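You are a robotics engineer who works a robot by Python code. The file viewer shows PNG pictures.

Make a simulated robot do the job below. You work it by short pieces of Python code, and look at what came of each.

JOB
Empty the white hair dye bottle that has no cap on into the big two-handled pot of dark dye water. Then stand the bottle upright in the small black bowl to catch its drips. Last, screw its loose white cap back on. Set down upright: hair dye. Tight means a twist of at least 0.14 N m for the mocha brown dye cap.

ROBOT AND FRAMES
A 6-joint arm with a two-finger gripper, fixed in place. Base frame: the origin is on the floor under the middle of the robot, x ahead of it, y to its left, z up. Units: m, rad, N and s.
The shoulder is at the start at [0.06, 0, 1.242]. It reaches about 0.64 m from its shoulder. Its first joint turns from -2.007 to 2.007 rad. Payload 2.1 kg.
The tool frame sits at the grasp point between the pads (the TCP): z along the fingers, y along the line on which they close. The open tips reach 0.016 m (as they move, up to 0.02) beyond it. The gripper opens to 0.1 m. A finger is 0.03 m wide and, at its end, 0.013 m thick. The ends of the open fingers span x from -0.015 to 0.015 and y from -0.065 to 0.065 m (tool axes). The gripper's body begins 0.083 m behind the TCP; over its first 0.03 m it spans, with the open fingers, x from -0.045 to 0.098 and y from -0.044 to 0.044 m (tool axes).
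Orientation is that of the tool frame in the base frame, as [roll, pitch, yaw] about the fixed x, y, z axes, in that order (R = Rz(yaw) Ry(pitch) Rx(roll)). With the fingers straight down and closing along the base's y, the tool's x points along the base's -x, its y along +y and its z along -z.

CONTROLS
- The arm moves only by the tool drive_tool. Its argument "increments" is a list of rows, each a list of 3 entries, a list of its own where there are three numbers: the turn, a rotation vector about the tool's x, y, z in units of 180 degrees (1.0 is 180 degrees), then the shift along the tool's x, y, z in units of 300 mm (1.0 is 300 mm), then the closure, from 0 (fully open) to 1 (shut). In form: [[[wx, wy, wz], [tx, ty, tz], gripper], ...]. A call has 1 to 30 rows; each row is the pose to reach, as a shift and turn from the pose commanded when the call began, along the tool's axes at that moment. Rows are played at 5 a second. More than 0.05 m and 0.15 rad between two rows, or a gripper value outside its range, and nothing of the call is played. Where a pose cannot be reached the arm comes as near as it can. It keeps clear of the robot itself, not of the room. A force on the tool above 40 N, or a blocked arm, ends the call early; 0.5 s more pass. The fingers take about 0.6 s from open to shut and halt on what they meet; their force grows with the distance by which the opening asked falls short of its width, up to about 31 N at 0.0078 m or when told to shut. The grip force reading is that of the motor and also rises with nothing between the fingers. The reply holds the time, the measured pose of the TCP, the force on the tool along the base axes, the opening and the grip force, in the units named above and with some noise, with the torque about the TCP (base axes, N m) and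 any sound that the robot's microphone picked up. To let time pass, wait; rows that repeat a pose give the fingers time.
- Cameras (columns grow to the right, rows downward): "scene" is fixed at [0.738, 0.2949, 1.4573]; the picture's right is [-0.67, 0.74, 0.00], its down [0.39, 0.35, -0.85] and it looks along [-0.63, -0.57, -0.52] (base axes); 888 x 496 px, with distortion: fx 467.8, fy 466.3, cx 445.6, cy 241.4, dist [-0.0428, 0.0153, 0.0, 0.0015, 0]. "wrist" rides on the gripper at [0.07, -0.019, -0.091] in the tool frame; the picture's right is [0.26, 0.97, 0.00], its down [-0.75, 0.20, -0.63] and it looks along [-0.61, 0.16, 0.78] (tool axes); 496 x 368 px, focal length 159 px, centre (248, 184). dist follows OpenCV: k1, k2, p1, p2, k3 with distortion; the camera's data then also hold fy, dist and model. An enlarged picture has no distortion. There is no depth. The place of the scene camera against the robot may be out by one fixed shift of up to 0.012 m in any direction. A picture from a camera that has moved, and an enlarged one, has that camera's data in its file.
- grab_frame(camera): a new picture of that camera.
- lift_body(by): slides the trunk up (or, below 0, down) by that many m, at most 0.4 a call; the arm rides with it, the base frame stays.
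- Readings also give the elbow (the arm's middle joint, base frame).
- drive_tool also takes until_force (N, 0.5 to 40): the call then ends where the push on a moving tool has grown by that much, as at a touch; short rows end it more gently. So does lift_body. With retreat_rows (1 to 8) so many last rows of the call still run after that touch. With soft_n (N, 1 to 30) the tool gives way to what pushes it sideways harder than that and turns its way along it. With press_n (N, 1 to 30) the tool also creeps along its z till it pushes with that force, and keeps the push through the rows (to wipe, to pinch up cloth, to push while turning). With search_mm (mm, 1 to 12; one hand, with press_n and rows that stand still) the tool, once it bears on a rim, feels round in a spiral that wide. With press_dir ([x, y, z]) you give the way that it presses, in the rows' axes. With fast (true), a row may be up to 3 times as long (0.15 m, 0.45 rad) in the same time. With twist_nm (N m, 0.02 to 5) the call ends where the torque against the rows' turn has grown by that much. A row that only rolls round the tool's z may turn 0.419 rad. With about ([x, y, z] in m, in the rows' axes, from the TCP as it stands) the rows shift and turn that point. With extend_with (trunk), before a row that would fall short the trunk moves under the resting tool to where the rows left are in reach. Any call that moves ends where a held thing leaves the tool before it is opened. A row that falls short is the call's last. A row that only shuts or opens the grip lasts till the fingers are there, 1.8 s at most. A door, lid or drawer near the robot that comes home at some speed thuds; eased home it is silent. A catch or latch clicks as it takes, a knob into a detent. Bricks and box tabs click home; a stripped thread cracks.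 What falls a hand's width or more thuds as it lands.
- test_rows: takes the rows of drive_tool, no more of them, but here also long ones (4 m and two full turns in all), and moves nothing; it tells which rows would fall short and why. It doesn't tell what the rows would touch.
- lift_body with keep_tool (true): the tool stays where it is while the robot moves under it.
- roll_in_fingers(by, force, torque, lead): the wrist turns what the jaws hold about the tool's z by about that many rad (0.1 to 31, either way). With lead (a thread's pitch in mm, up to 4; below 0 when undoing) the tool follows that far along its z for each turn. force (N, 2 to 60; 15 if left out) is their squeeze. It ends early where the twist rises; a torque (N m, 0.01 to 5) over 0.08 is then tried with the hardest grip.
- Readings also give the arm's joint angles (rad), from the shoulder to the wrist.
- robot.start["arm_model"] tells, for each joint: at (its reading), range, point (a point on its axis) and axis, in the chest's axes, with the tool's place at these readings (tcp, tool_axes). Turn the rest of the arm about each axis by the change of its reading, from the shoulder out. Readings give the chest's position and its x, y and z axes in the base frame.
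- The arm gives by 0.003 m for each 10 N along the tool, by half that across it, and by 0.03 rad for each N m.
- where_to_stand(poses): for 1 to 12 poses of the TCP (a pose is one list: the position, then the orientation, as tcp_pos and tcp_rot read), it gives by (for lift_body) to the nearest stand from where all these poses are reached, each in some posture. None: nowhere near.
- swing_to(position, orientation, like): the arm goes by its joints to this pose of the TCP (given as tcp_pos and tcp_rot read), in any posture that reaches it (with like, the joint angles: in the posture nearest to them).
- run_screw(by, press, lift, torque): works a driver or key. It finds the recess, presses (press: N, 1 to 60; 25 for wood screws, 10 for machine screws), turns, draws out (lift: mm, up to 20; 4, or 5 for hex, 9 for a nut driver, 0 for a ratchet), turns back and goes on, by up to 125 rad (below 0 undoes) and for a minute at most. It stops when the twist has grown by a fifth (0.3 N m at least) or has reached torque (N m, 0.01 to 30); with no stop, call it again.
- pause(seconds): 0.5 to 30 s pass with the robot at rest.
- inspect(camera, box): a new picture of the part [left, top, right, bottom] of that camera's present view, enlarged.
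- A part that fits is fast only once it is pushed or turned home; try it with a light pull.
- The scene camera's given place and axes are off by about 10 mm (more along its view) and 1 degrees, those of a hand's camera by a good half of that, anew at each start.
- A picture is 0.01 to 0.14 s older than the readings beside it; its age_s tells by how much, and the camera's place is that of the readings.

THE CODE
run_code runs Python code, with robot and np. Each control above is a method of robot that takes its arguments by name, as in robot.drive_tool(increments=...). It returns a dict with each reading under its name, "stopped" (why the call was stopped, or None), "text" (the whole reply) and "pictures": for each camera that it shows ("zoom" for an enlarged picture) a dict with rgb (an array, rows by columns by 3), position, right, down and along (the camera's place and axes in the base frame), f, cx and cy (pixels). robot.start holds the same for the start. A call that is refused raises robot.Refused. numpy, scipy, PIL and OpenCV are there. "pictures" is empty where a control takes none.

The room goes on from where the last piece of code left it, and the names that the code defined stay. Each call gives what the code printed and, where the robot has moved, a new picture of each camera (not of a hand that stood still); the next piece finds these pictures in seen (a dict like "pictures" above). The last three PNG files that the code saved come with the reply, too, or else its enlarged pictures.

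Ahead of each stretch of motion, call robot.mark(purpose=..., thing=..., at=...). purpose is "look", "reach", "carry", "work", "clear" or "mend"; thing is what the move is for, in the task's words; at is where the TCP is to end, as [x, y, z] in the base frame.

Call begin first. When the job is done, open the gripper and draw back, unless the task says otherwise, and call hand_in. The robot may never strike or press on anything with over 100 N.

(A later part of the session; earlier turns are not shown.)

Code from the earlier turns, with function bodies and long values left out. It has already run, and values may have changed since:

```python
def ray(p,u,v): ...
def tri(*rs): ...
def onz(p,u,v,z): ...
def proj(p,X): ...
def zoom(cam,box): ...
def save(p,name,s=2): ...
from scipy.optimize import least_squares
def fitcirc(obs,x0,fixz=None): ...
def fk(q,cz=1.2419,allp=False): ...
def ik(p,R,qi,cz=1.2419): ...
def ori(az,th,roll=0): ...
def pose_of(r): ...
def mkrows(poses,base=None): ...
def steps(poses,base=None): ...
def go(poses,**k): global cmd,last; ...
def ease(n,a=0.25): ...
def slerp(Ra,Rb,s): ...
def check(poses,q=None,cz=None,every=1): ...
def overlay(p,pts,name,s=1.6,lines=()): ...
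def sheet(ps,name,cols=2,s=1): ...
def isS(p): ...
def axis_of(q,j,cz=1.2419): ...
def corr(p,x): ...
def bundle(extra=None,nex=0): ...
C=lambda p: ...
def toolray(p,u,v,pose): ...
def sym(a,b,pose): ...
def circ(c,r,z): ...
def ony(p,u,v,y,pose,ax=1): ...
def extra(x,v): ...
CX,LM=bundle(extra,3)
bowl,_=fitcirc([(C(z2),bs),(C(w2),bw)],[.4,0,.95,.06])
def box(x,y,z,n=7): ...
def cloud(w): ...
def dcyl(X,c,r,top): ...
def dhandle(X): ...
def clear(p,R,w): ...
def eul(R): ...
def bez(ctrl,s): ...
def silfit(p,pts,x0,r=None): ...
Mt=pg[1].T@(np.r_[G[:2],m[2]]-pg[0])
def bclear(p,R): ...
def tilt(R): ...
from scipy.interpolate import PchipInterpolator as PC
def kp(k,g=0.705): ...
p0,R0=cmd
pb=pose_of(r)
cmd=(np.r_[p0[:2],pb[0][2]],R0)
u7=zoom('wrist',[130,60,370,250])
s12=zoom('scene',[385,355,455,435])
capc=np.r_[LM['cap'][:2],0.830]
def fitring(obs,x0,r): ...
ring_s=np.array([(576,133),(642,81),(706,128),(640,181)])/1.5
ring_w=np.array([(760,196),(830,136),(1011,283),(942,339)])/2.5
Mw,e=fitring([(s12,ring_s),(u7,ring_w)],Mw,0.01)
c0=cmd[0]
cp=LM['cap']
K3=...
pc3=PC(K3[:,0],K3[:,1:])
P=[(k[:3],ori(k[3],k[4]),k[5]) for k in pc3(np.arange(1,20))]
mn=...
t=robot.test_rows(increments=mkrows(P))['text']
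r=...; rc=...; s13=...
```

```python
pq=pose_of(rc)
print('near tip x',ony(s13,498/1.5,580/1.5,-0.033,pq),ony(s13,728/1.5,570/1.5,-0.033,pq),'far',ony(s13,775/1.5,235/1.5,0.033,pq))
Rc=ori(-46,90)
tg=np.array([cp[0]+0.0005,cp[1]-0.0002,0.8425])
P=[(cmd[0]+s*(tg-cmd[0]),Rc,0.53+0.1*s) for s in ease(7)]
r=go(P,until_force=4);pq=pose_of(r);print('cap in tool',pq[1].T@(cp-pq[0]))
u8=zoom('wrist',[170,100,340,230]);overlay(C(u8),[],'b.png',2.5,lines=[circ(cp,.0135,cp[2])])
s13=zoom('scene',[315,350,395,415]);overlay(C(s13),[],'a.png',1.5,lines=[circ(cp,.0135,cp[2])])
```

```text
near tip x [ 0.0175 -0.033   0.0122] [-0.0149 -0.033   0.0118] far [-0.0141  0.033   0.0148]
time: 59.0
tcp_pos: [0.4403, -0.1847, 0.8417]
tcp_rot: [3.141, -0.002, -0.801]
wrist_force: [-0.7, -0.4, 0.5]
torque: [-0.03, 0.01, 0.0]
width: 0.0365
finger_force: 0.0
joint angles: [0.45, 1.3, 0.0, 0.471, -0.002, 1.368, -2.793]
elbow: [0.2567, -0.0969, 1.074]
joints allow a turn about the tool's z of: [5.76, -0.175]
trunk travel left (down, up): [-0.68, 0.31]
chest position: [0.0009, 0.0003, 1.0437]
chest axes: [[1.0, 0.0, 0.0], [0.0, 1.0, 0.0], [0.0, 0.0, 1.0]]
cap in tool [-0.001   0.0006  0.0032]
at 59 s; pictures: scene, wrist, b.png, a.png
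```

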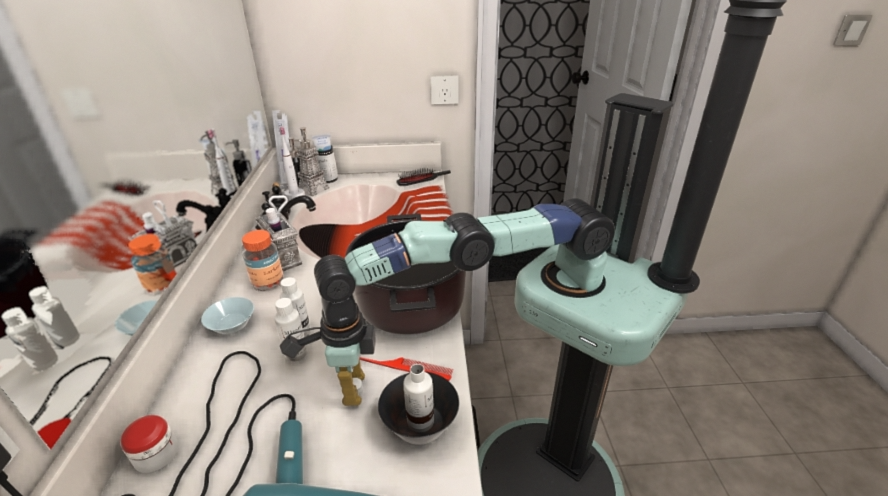

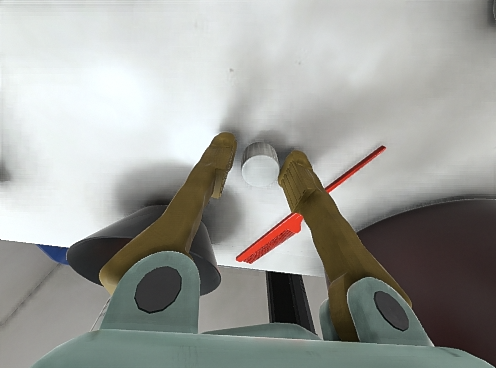

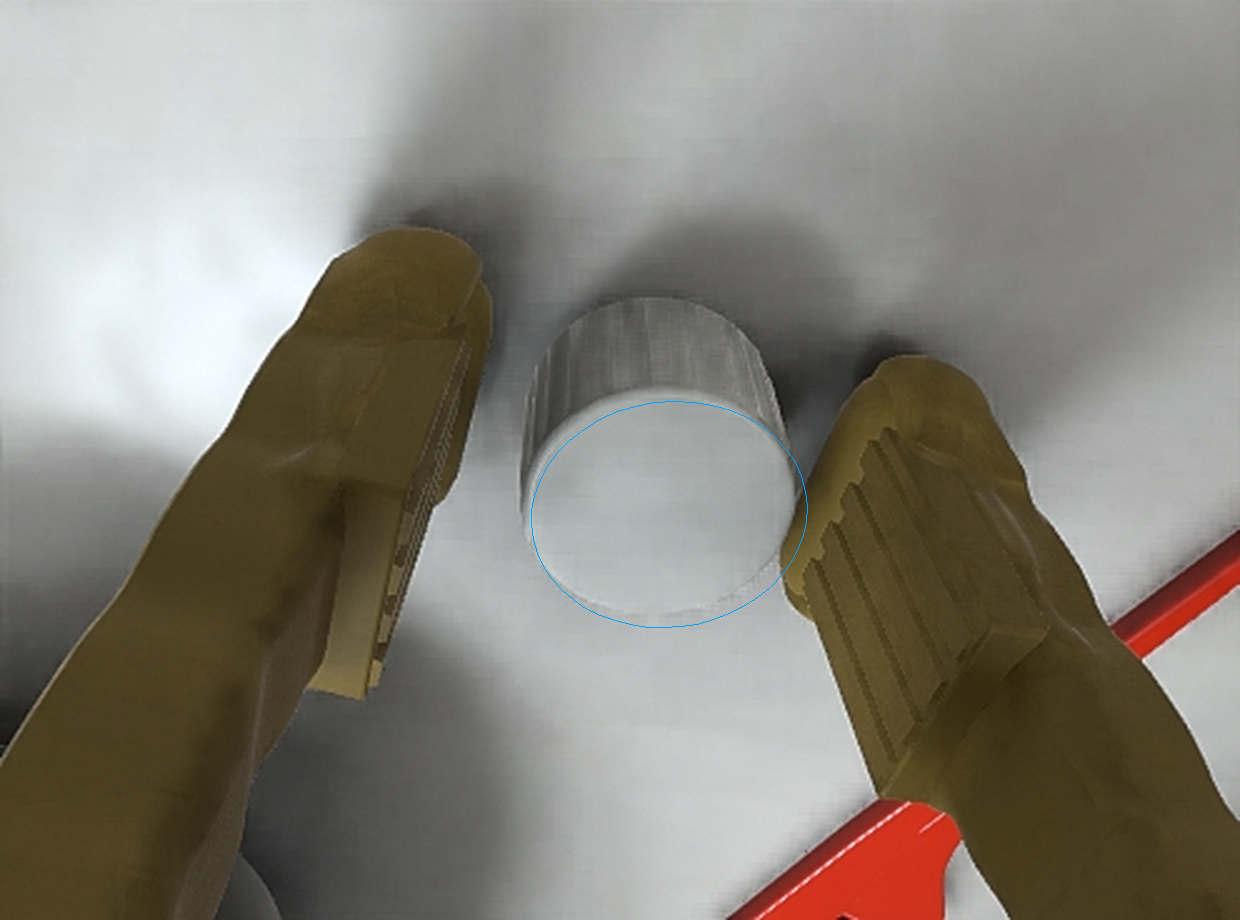

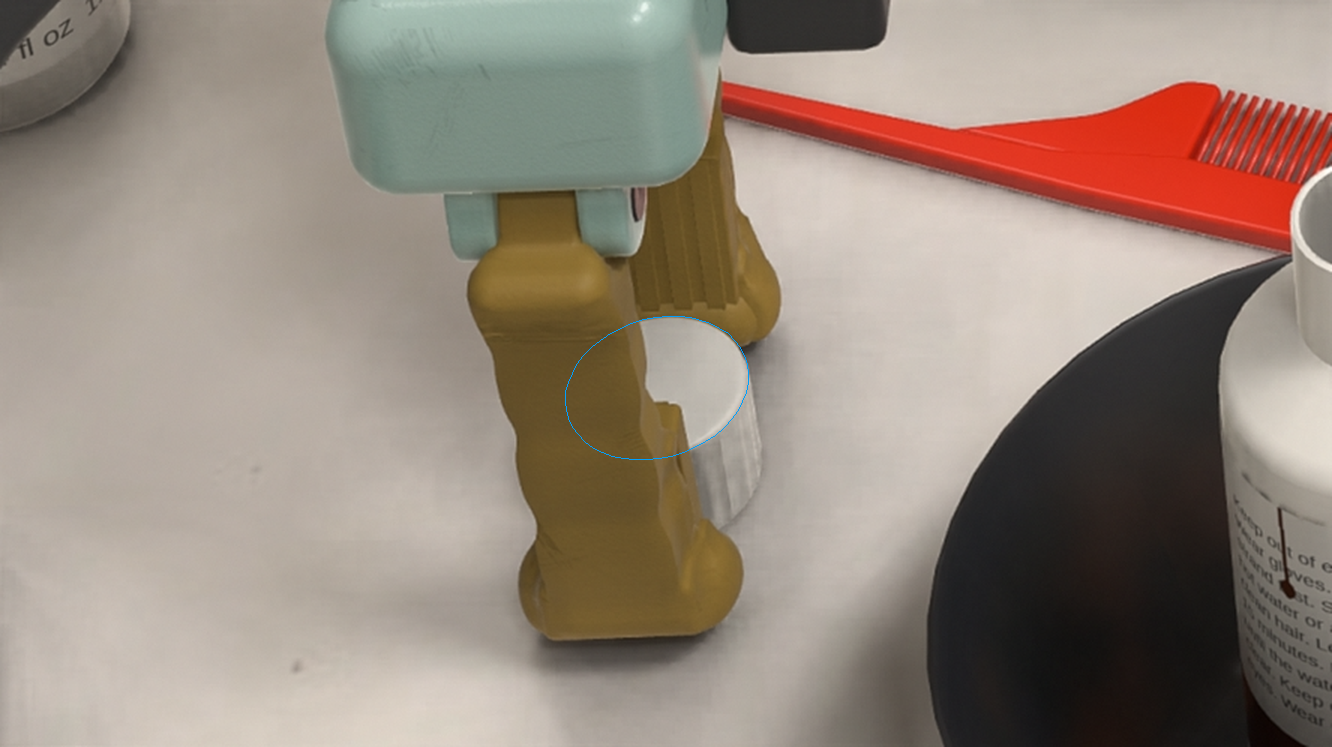

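```python
a=ony(s13,519/1.5,590/1.5,-0.027,pq);b=ony(s13,743/1.5,575/1.5,-0.027,pq);c=ony(s13,781/1.5,298/1.5,0.027,pq);print(a,b,(a+b)/2,c)
print('tip bottom',ony(s13,620/1.5,638/1.5,-0.032,pq))
print('cap right',ony(s13,750/1.5,385/1.5,0.0,pq))
cw=onz(C(u8),660/2.5,503/2.5,cp[2]);print('wrist cap',pq[1].T@(cw-pq[0]))
```

```text
[ 0.0166 -0.027   0.0135] [-0.016  -0.027   0.0121] [ 0.0003 -0.027   0.0128] [-0.0155  0.027   0.0146]
tip bottom [ 0.0019 -0.032   0.0187]
cap right [-0.0149  0.      0.0029]
wrist cap [ 0.001  -0.001   0.0032]
at 59 s; pictures: none, as the robot has not moved
```

```python
tg2=tg+[-0.0004,0.0002,-0.001]
r=go([(tg2,Rc,0.68),(tg2,Rc,0.73),(tg2,Rc,0.78),(tg2,Rc,0.88)]);rcg=r;pq=pose_of(r)
u9=zoom('wrist',[170,100,340,230]);overlay(C(u9),[],'b.png',2.5,lines=[circ(cw,.0135,cp[2])])
s13=zoom('scene',[315,350,395,415]);overlay(C(s13),[],'a.png',1.5,lines=[circ(cp,.0135,cp[2])])
```

```text
time: 60.1
tcp_pos: [0.4392, -0.1831, 0.8411]
tcp_rot: [3.139, -0.002, -0.801]
wrist_force: [0.9, -0.5, -0.5]
mean force: [-0.06, -0.27, -0.04]
torque: [-0.04, 0.01, 0.01]
width: 0.0263
finger_force: 30.1
joint angles: [0.45, 1.304, 0.0, 0.471, -0.002, 1.365, -2.791]
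elbow: [0.2524, -0.0959, 1.0745]
joints allow a turn about the tool's z of: [5.76, -0.175]
trunk travel left (down, up): [-0.68, 0.31]
chest position: [0.001, 0.0003, 1.0437]
chest axes: [[1.0, 0.0, -0.0001], [0.0, 1.0, 0.0], [0.0001, 0.0, 1.0]]
at 60 s; pictures: scene, wrist, b.png, a.png
```

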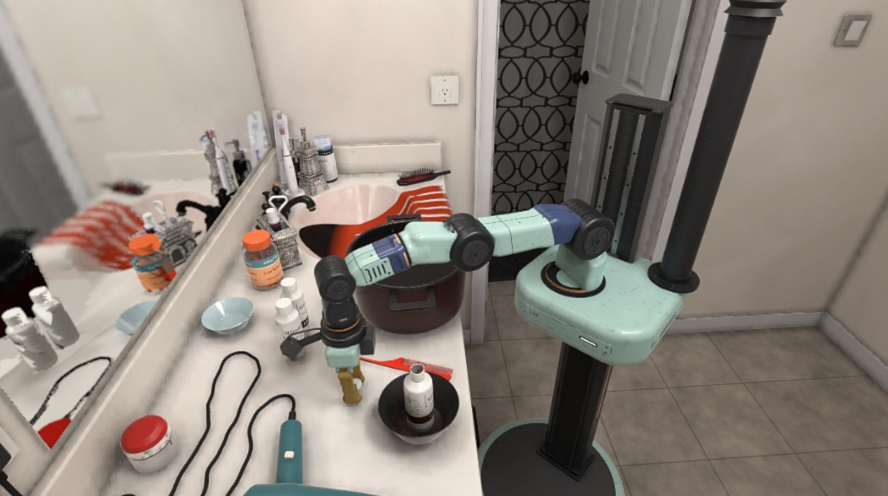

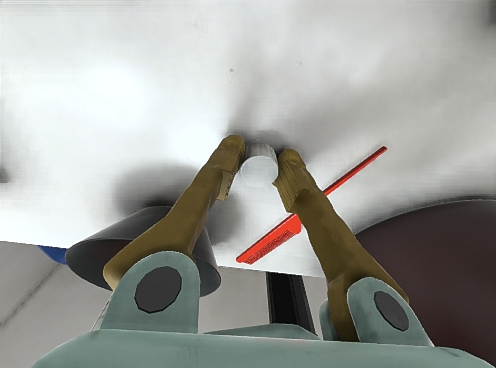

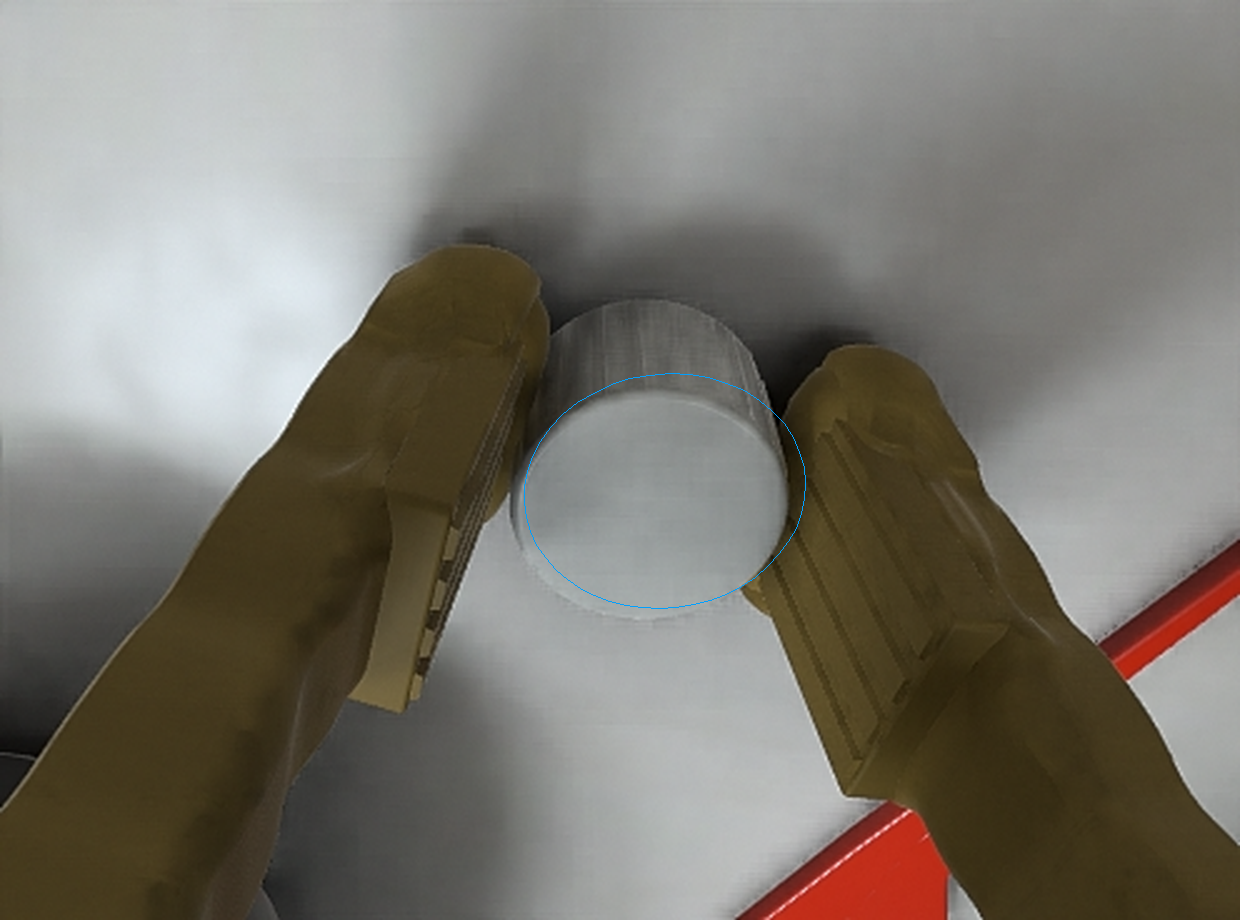

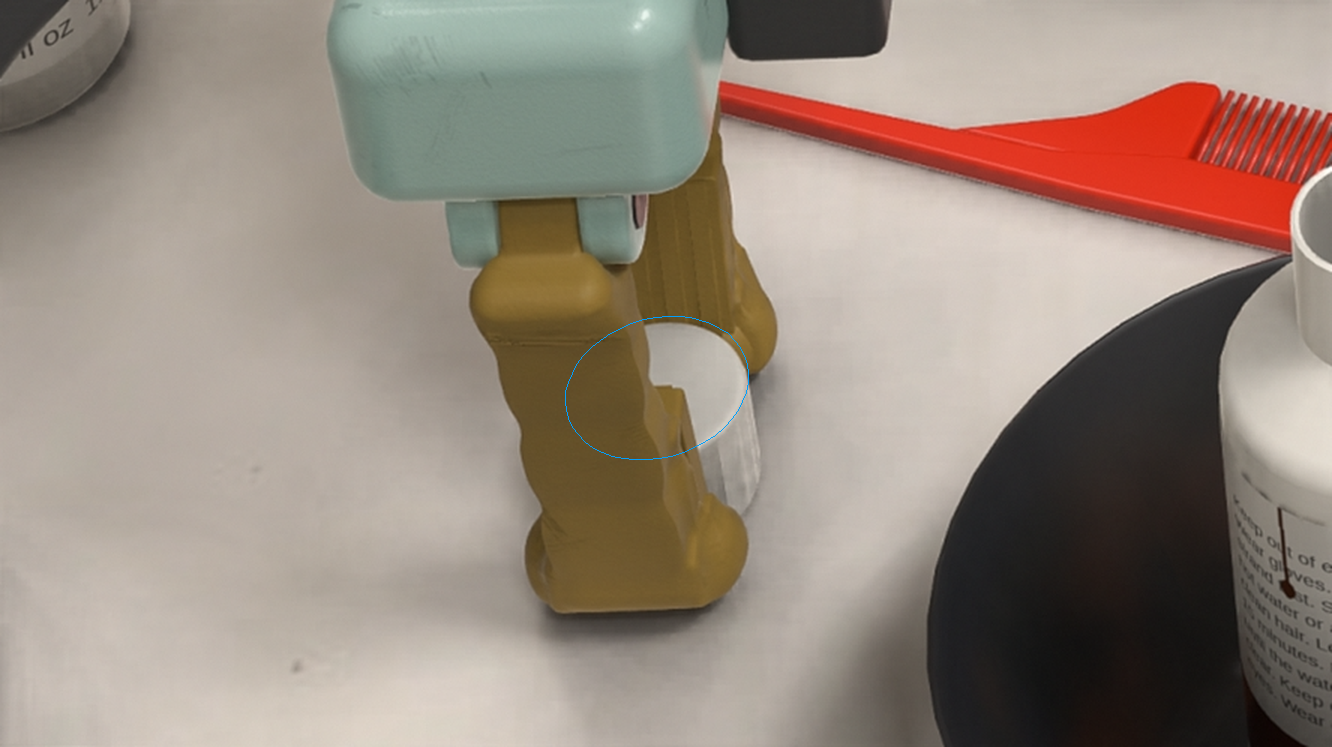

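```python
c0=cmd[0];GC=0.88
K4=np.array([[0,*c0,-46],[1,c0[0]-.0005,c0[1]+.0003,c0[2]+.006,-46],[4,c0[0]-.008,c0[1]+.012,.90,-43],[7,.424,-.143,.968,-38],[10,.416,-.092,.998,-31],[13,Mw[0]+.0003,Mw[1]-.003,.992,-26.5],[15,Mw[0],Mw[1],.981,-26],[16,Mw[0],Mw[1],.978,-26]])
pc4=PC(K4[:,0],K4[:,1:]);P=[(k[:3],ori(k[3],90),GC) for k in pc4(np.arange(1,17))]
mn=9
for p,R,g in P:
    b,f=cloud(0.027);X=np.vstack([b,f,[[0,0,.0225]]])@R.T+p
    mn=min(mn,dcyl(X,Mw,.0217,.922),dcyl(X,Mw,.01,.946),dcyl(X,bowl,.062,.873),clear(p,R,.03).min()/1000)
t=robot.test_rows(increments=mkrows(P))['text'];print(steps(P),mn,t)
if mn>0.006 and t.startswith('every'):
    robot.mark(purpose='carry',thing='loose white cap, onto the hair dye bottle',at=[Mw[0],Mw[1],0.953])
    r=go(P);rh=r;pq=pose_of(r)
    u10=zoom('wrist',[190,85,330,200]);overlay(C(u10),[],'b.png',2.5,lines=[circ(Mw,.01,Mw[2]),circ(Mw,.01,Mw[2]-.0177),circ(Mw,.0217,Mw[2]-.032)])
    s14=zoom('scene',[380,325,455,405]);overlay(C(s14),[pq[0]],'a.png',1.5,lines=[circ(Mw,.01,Mw[2]),circ(Mw,.0135,pq[0][2]-.0026),circ(Mw,.0135,pq[0][2]-.0224)])
```

```text
(np.float64(0.0273), 0.0442) 0.009499999999999953 every row is in reach
time: 63.8
tcp_pos: [0.4108, -0.055, 0.9781]
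tcp_rot: [3.142, -0.005, -0.453]
wrist_force: [-0.3, -0.2, -0.6]
torque: [-0.03, -0.04, 0.01]
width: 0.0263
finger_force: 30.1
joint angles: [0.154, 0.614, 0.0, 1.141, -0.002, 1.381, -2.841]
elbow: [0.2067, -0.0218, 1.2061]
joints allow a turn about the tool's z of: [5.76, -0.175]
trunk travel left (down, up): [-0.68, 0.31]
chest position: [0.0009, 0.0003, 1.0437]
chest axes: [[1.0, 0.0, 0.0], [0.0, 1.0, 0.0], [0.0, 0.0, 1.0]]
at 64 s; pictures: scene, wrist, b.png, a.png
```

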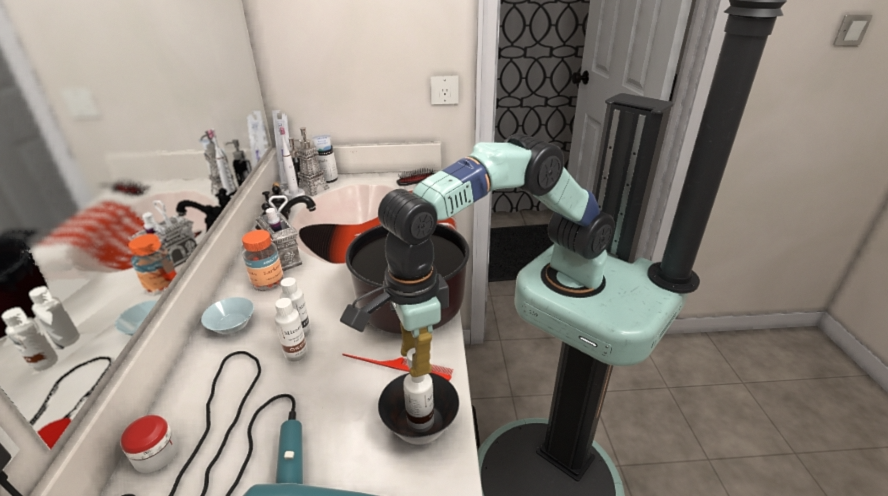

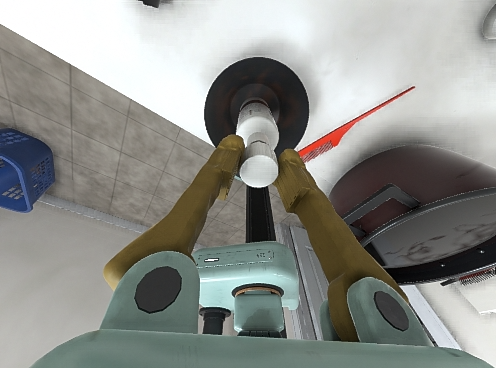

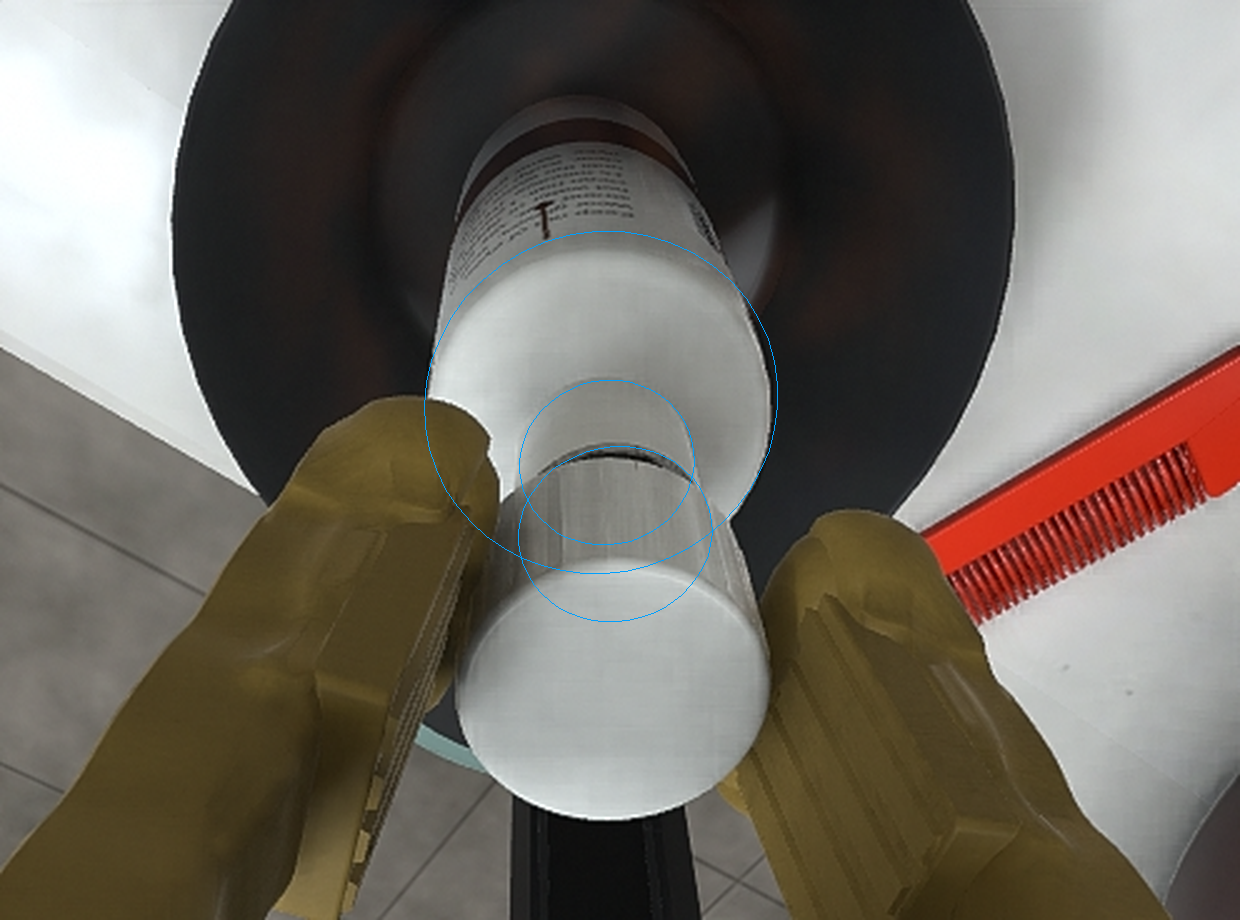

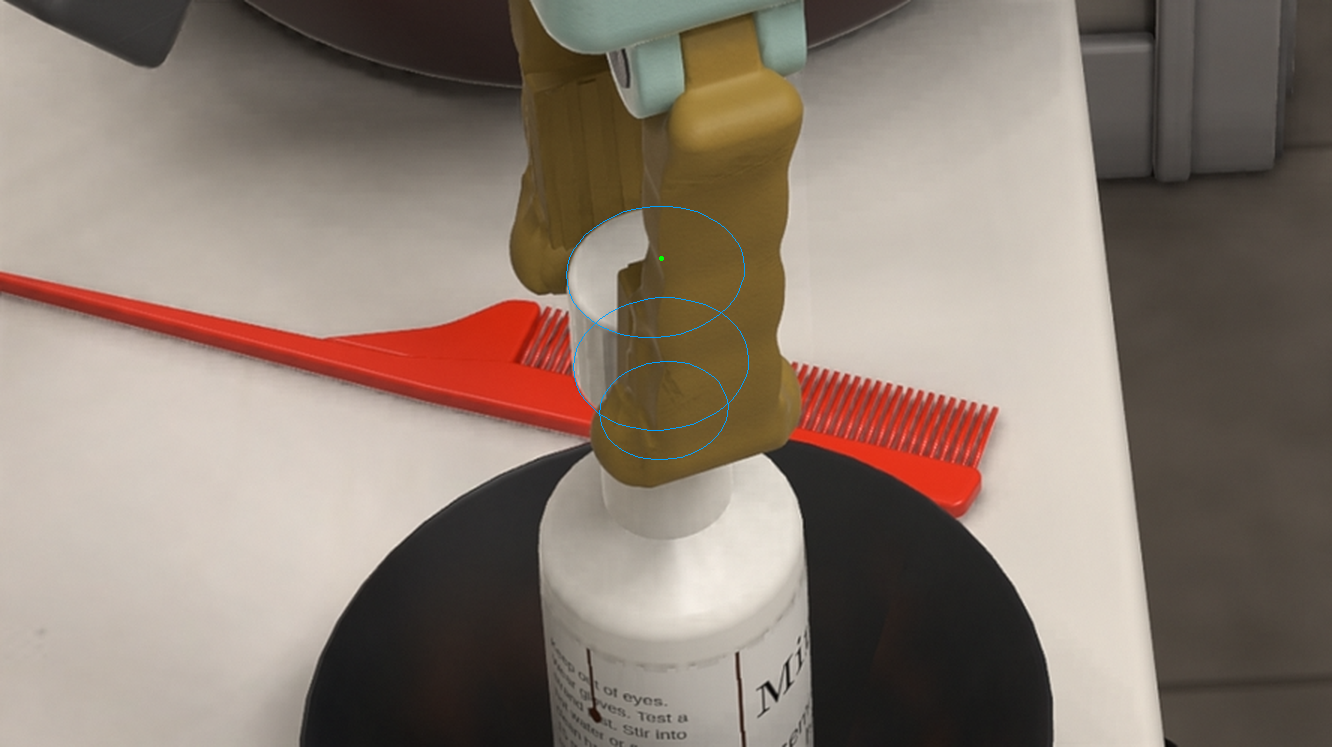

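```python
ct=onz(C(u10),613/2.5,691/2.5,pq[0][2]-.003); nb=onz(C(u10),604/2.5,459/2.5,Mw[2]-.0177)
print('cap top',pq[1].T@(ct-pq[0]),'neck base',pq[1].T@(nb-pq[0]),'diff base',nb-ct)
c0=cmd[0];Rs=cmd[1]
d=np.clip((nb-ct)[:2]*0.6,-.001,.001)
P=[(np.r_[c0[:2]+d,z],Rs,GC) for z in(.975,.971,.967,.964,.961,.958,.956,.954,.952,.9505,.949)]
r=go(P,until_force=3);pq=pose_of(r)
if r['stopped']: cmd=(np.r_[c0[:2]+d,pq[0][2]],Rs)
u11=zoom('wrist',[190,85,330,200]);overlay(C(u11),[],'b.png',2.5,lines=[circ(Mw,.0217,Mw[2]-.032)])
s15=zoom('scene',[380,345,455,430]);overlay(C(s15),[pq[0]],'a.png',1.5,lines=[circ(Mw,.0135,pq[0][2]-.0026),circ(Mw,.0217,Mw[2]-.032)])
```

```text
cap top [ 0.0015 -0.0017  0.003 ] neck base [ 0.0015 -0.0002  0.0505] diff base [-0.0005 -0.0015 -0.0475]
time: 66.6
tcp_pos: [0.4084, -0.0558, 0.9528]
tcp_rot: [3.142, -0.005, -0.453]
wrist_force: [0.6, -0.6, 0.9]
torque: [0.03, -0.02, -0.01]
width: 0.0263
finger_force: 30.2
joint angles: [0.159, 0.621, 0.0, 1.253, -0.002, 1.262, -2.847]
elbow: [0.2073, -0.0232, 1.2052]
joints allow a turn about the tool's z of: [5.76, 0.0]
trunk travel left (down, up): [-0.679, 0.311]
chest position: [0.0007, 0.0004, 1.0437]
chest axes: [[1.0, 0.0, 0.0002], [0.0, 1.0, -0.0001], [-0.0002, 0.0001, 1.0]]
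stopped in row 11: the force on the tool changed by as much as was asked; the commanded pose now lies on the row's line, as far along as the tool got
at 67 s; pictures: scene, wrist, b.png, a.png
```

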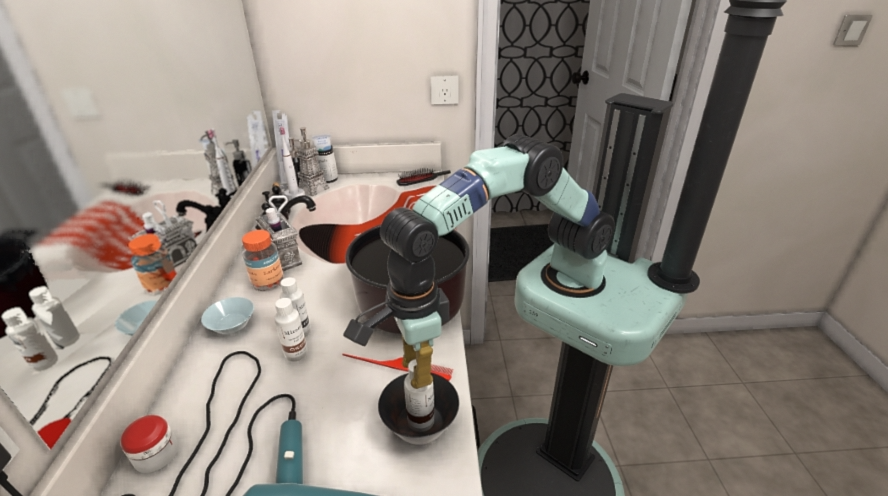

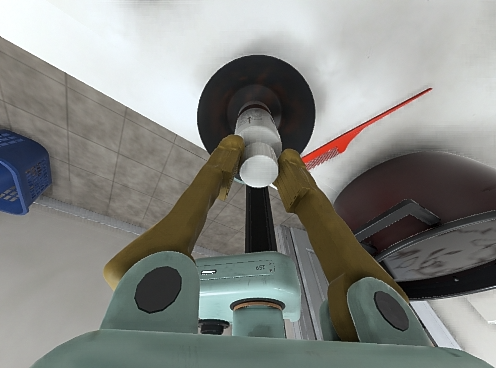

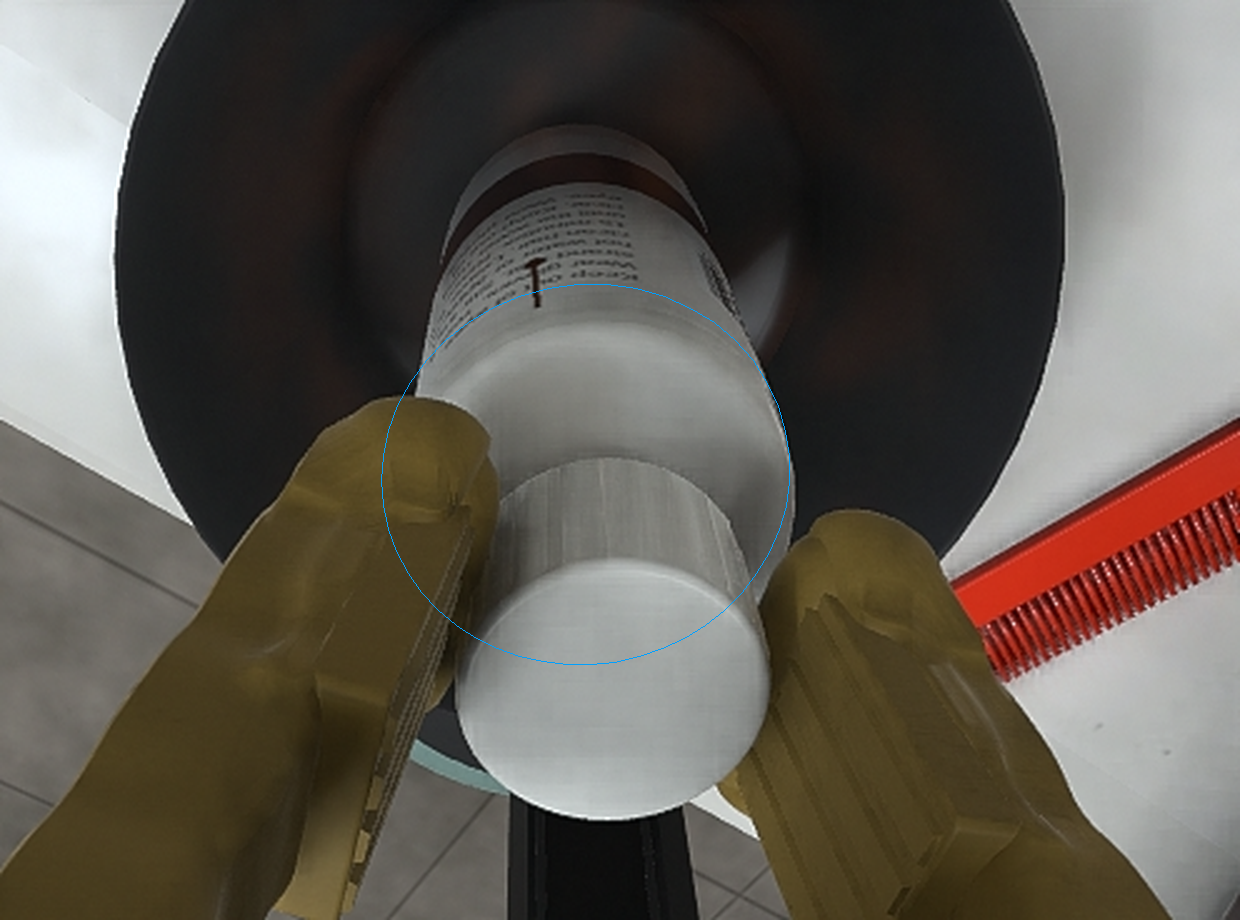

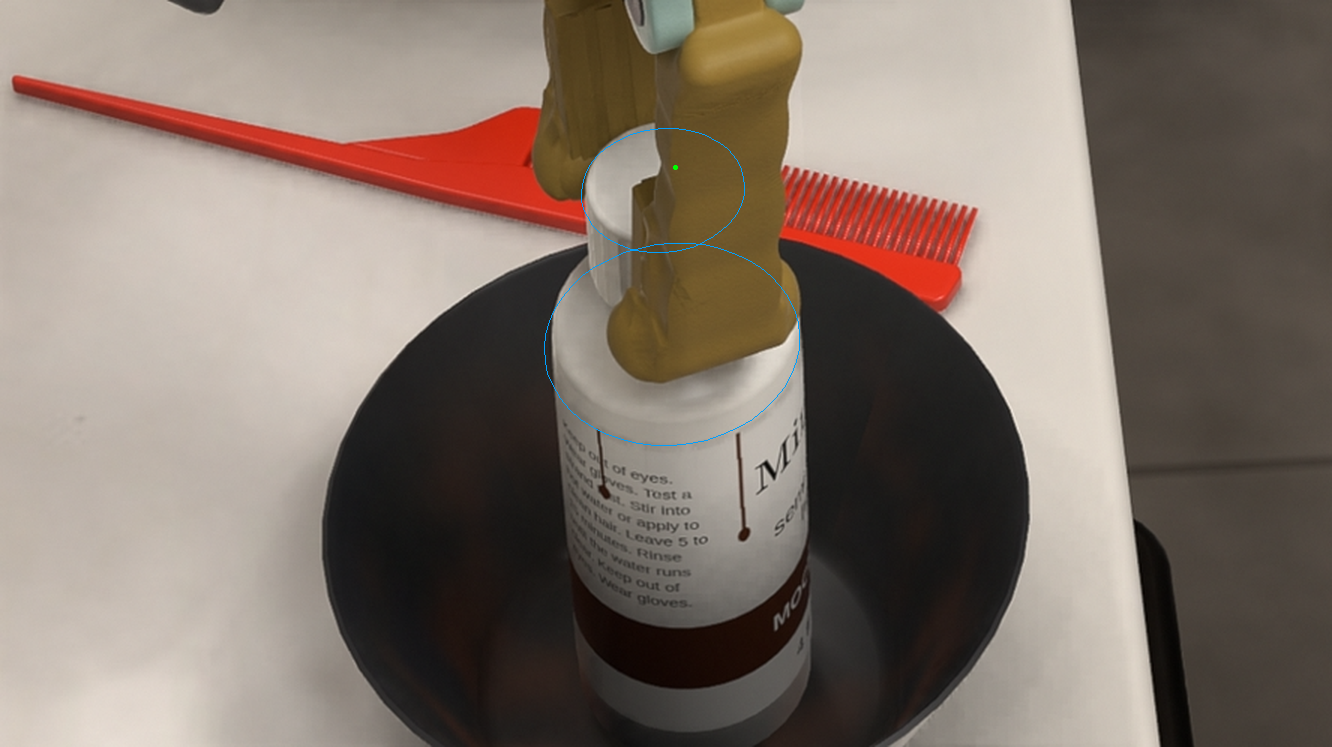

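```python
robot.mark(purpose='work',thing='screw the white cap onto the hair dye bottle',at=[Mw[0],Mw[1],0.950])
sh=(Rs.T@np.array([0.0008,0,0])/0.3).tolist()
def look(n=''):
    a=zoom('wrist',[190,85,330,200]);save(a,'b.png',2)
    b=zoom('scene',[375,345,465,445]);save({'rgb':(255*(b['rgb']/255.)**0.8).astype(np.uint8)},'a.png',1.5);return a,b
ang=[0,0,0.1,0.3,0.6,0.9,1.2,1.5,1.8,2.1,2.4,2.7,2.95,3.1]
r=robot.drive_tool(increments=[[[0,0,a/np.pi],sh,1.0] for a in ang],press_n=10,twist_nm=0.2);print(r['text']);last=r
L1=look()
```

```text
time: 70.2
tcp_pos: [0.4102, -0.0566, 0.9501]
tcp_rot: [3.137, 0.002, 2.735]
wrist_force: [0.0, 1.2, 9.8]
torque: [0.11, 0.06, 0.04]
width: 0.0263
finger_force: 30.2
joint angles: [0.162, 0.635, 0.0, 1.243, 0.005, 1.262, 0.243]
elbow: [0.2133, -0.0263, 1.2034]
joints allow a turn about the tool's z of: [2.618, -3.142]
trunk travel left (down, up): [-0.679, 0.311]
chest position: [-0.0024, 0.0008, 1.0432]
chest axes: [[1.0, 0.0001, 0.0014], [-0.0001, 1.0, -0.0007], [-0.0014, 0.0007, 1.0]]
at 70 s; pictures: scene, wrist, b.png, a.png
```

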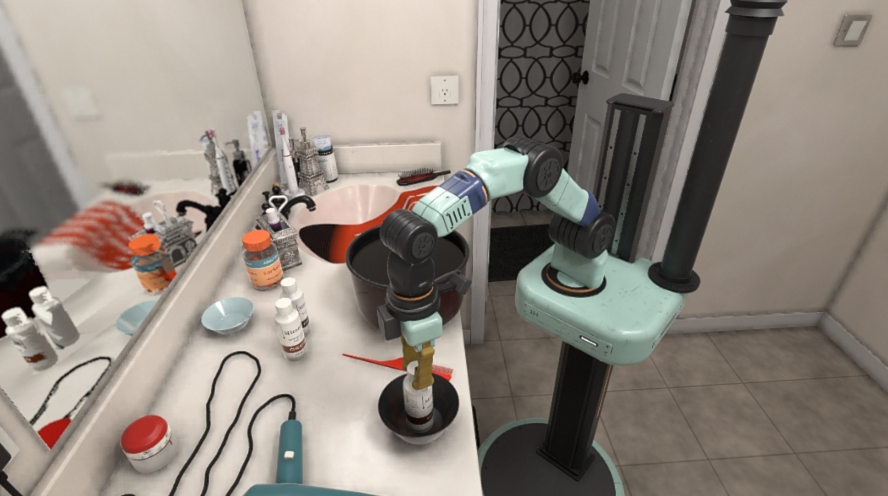

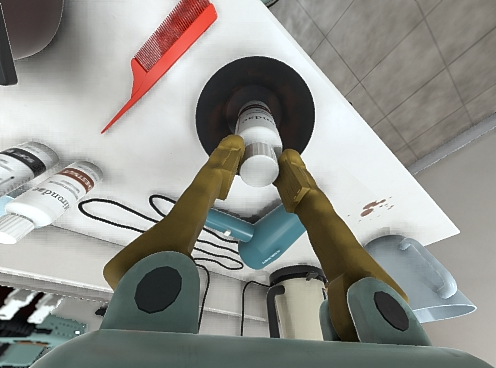

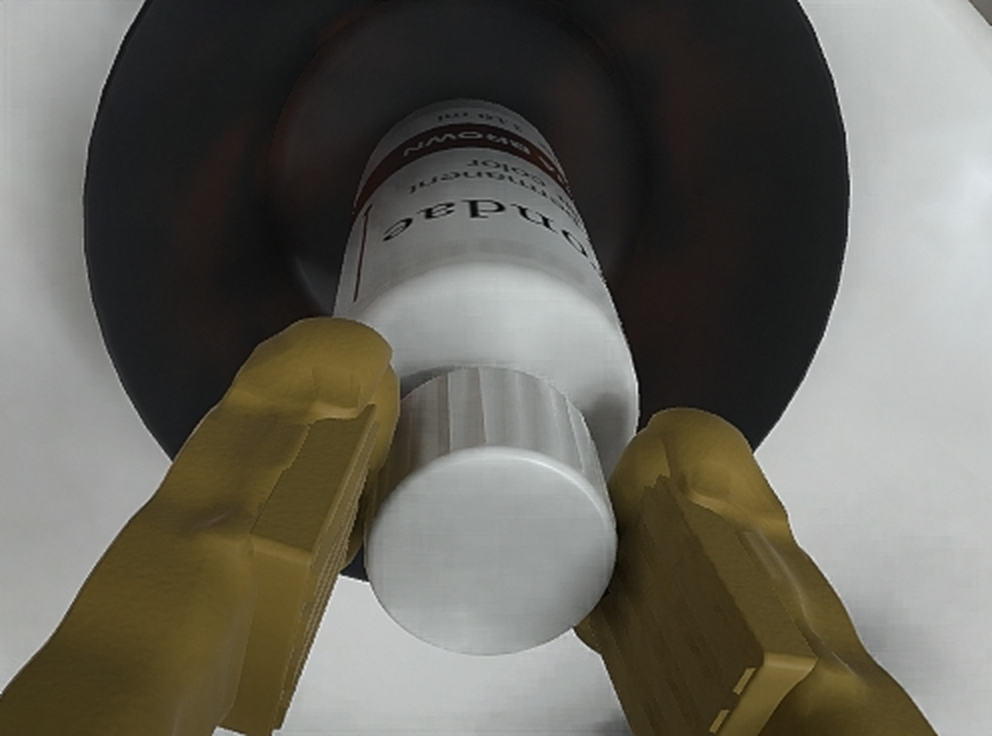

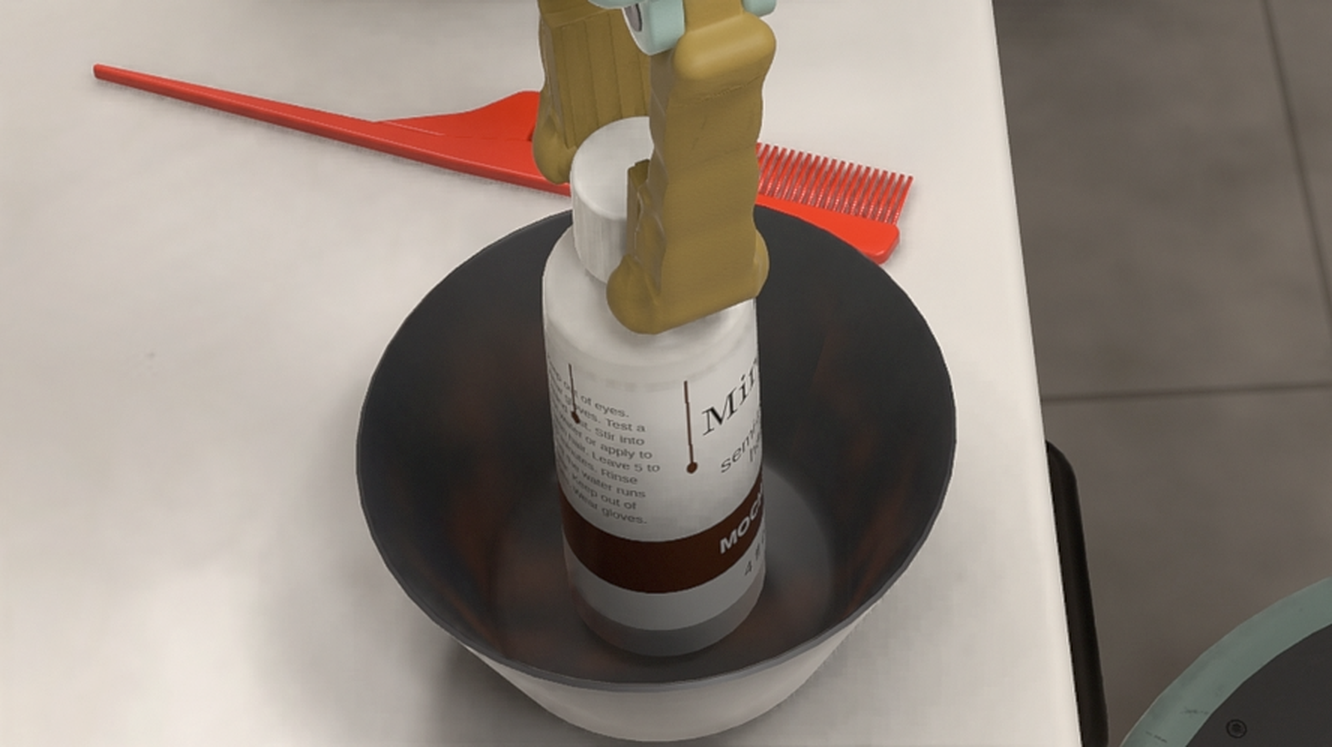

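```python
ang=[0,0,0,0.05]+list(np.arange(0.15,2.61,0.1))
print(len(ang))
r=robot.drive_tool(increments=[[[0,0,a/np.pi],[0,0,0],1.0] for a in ang],press_n=20,twist_nm=0.18);print(r['text']);last=r
L2=look()
```

```text
29
time: 78.4
tcp_pos: [0.4101, -0.0573, 0.949]
tcp_rot: [3.136, -0.007, 0.195]
wrist_force: [-0.3, -0.1, 21.7]
torque: [0.06, 0.03, 0.08]
width: 0.0263
finger_force: 29.9
joint angles: [0.159, 0.637, 0.0, 1.251, -0.002, 1.25, 2.789]
elbow: [0.2118, -0.0263, 1.202]
joints allow a turn about the tool's z of: [0.175, -5.76]
trunk travel left (down, up): [-0.679, 0.311]
chest position: [-0.0027, 0.0007, 1.0458]
chest axes: [[1.0, 0.0, 0.003], [0.0, 1.0, -0.0006], [-0.003, 0.0006, 1.0]]
at 78 s; pictures: scene, wrist, b.png, a.png
```

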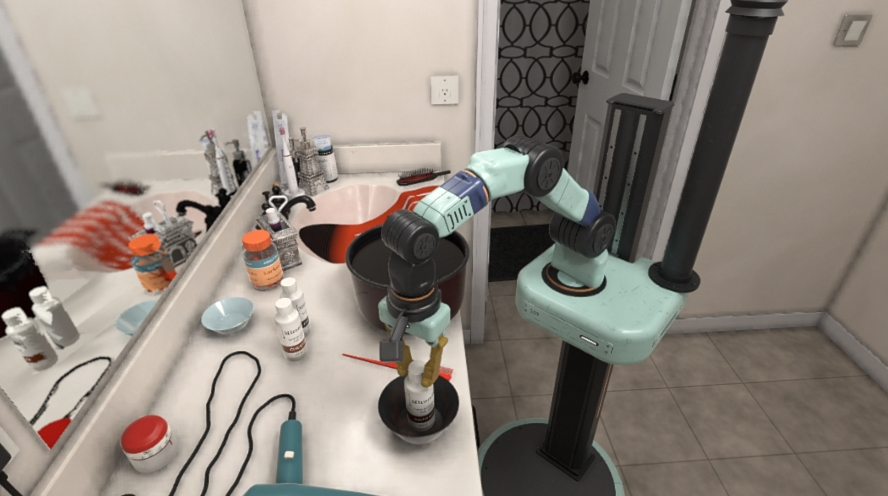

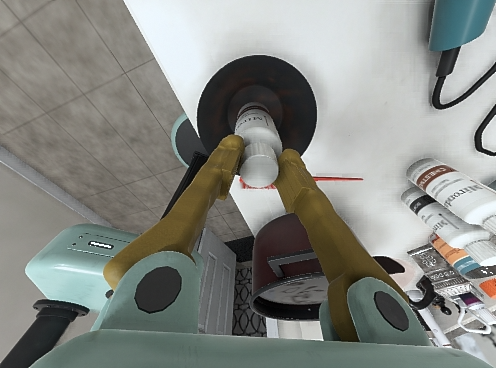

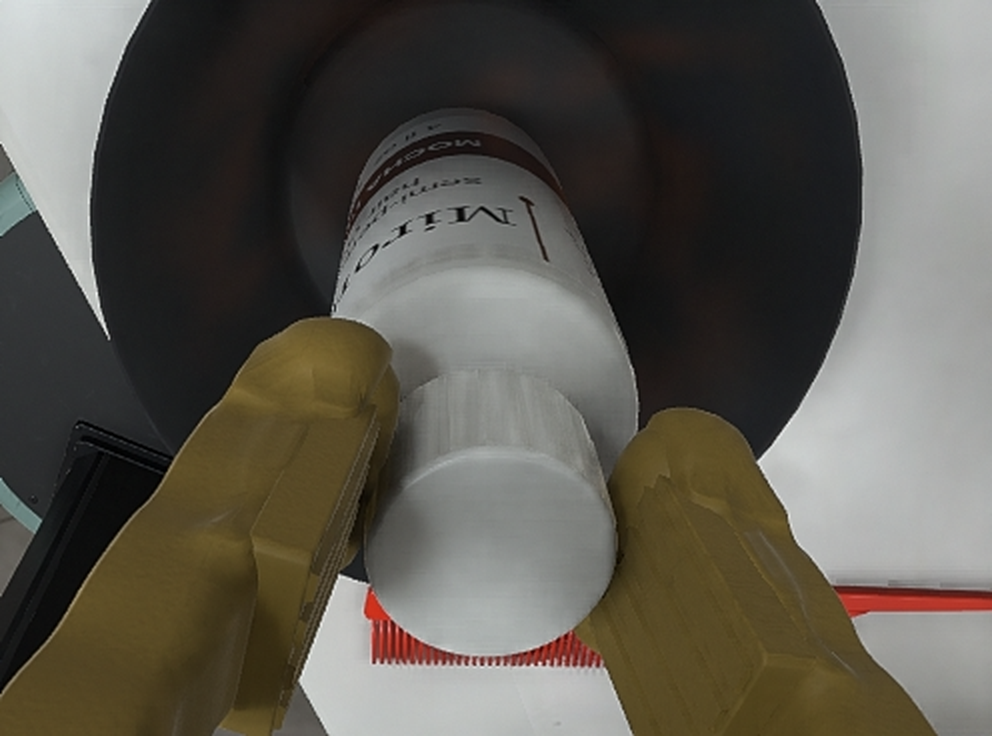

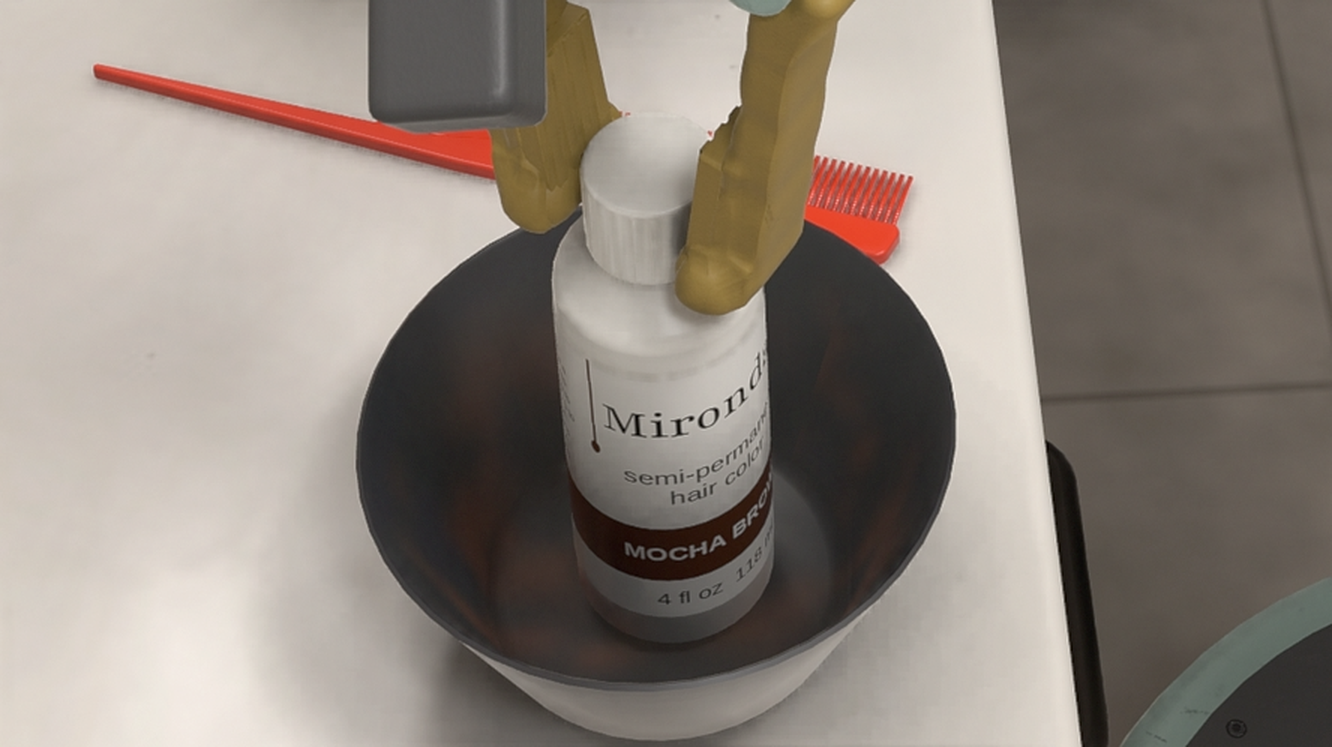

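```python
g=robot.grab_frame(camera='scene');print(g.keys());print(g['text'])
T=[]
for i in range(4):
    rr=robot.pause(seconds=0.5);T.append(rr['torque']+rr['mean force']);print(rr['time'],rr['torque'],rr['mean force'],rr['finger_force'],rr['tcp_pos'])
print(np.mean(T,0))
```

```text
dict_keys(['stopped', 'text', 'taken', 'pictures'])
taken
78.9 [-0.03, 0.04, 0.04] [-0.39, 0.38, 21.15] 30.3 [0.4086, -0.0566, 0.9505]
79.4 [-0.01, 0.06, 0.05] [-0.3, 0.1, 21.15] 30.3 [0.4087, -0.0566, 0.9505]
79.9 [0.02, 0.05, 0.0] [-0.7, -0.06, 20.97] 30.7 [0.4087, -0.0566, 0.9505]
80.5 [-0.05, 0.13, 0.03] [-0.18, -0.76, 20.59] 30.0 [0.4088, -0.0566, 0.9504]
[-0.0175  0.07    0.03   -0.3925 -0.085  20.965 ]
at 80 s; pictures: scene, wrist
```

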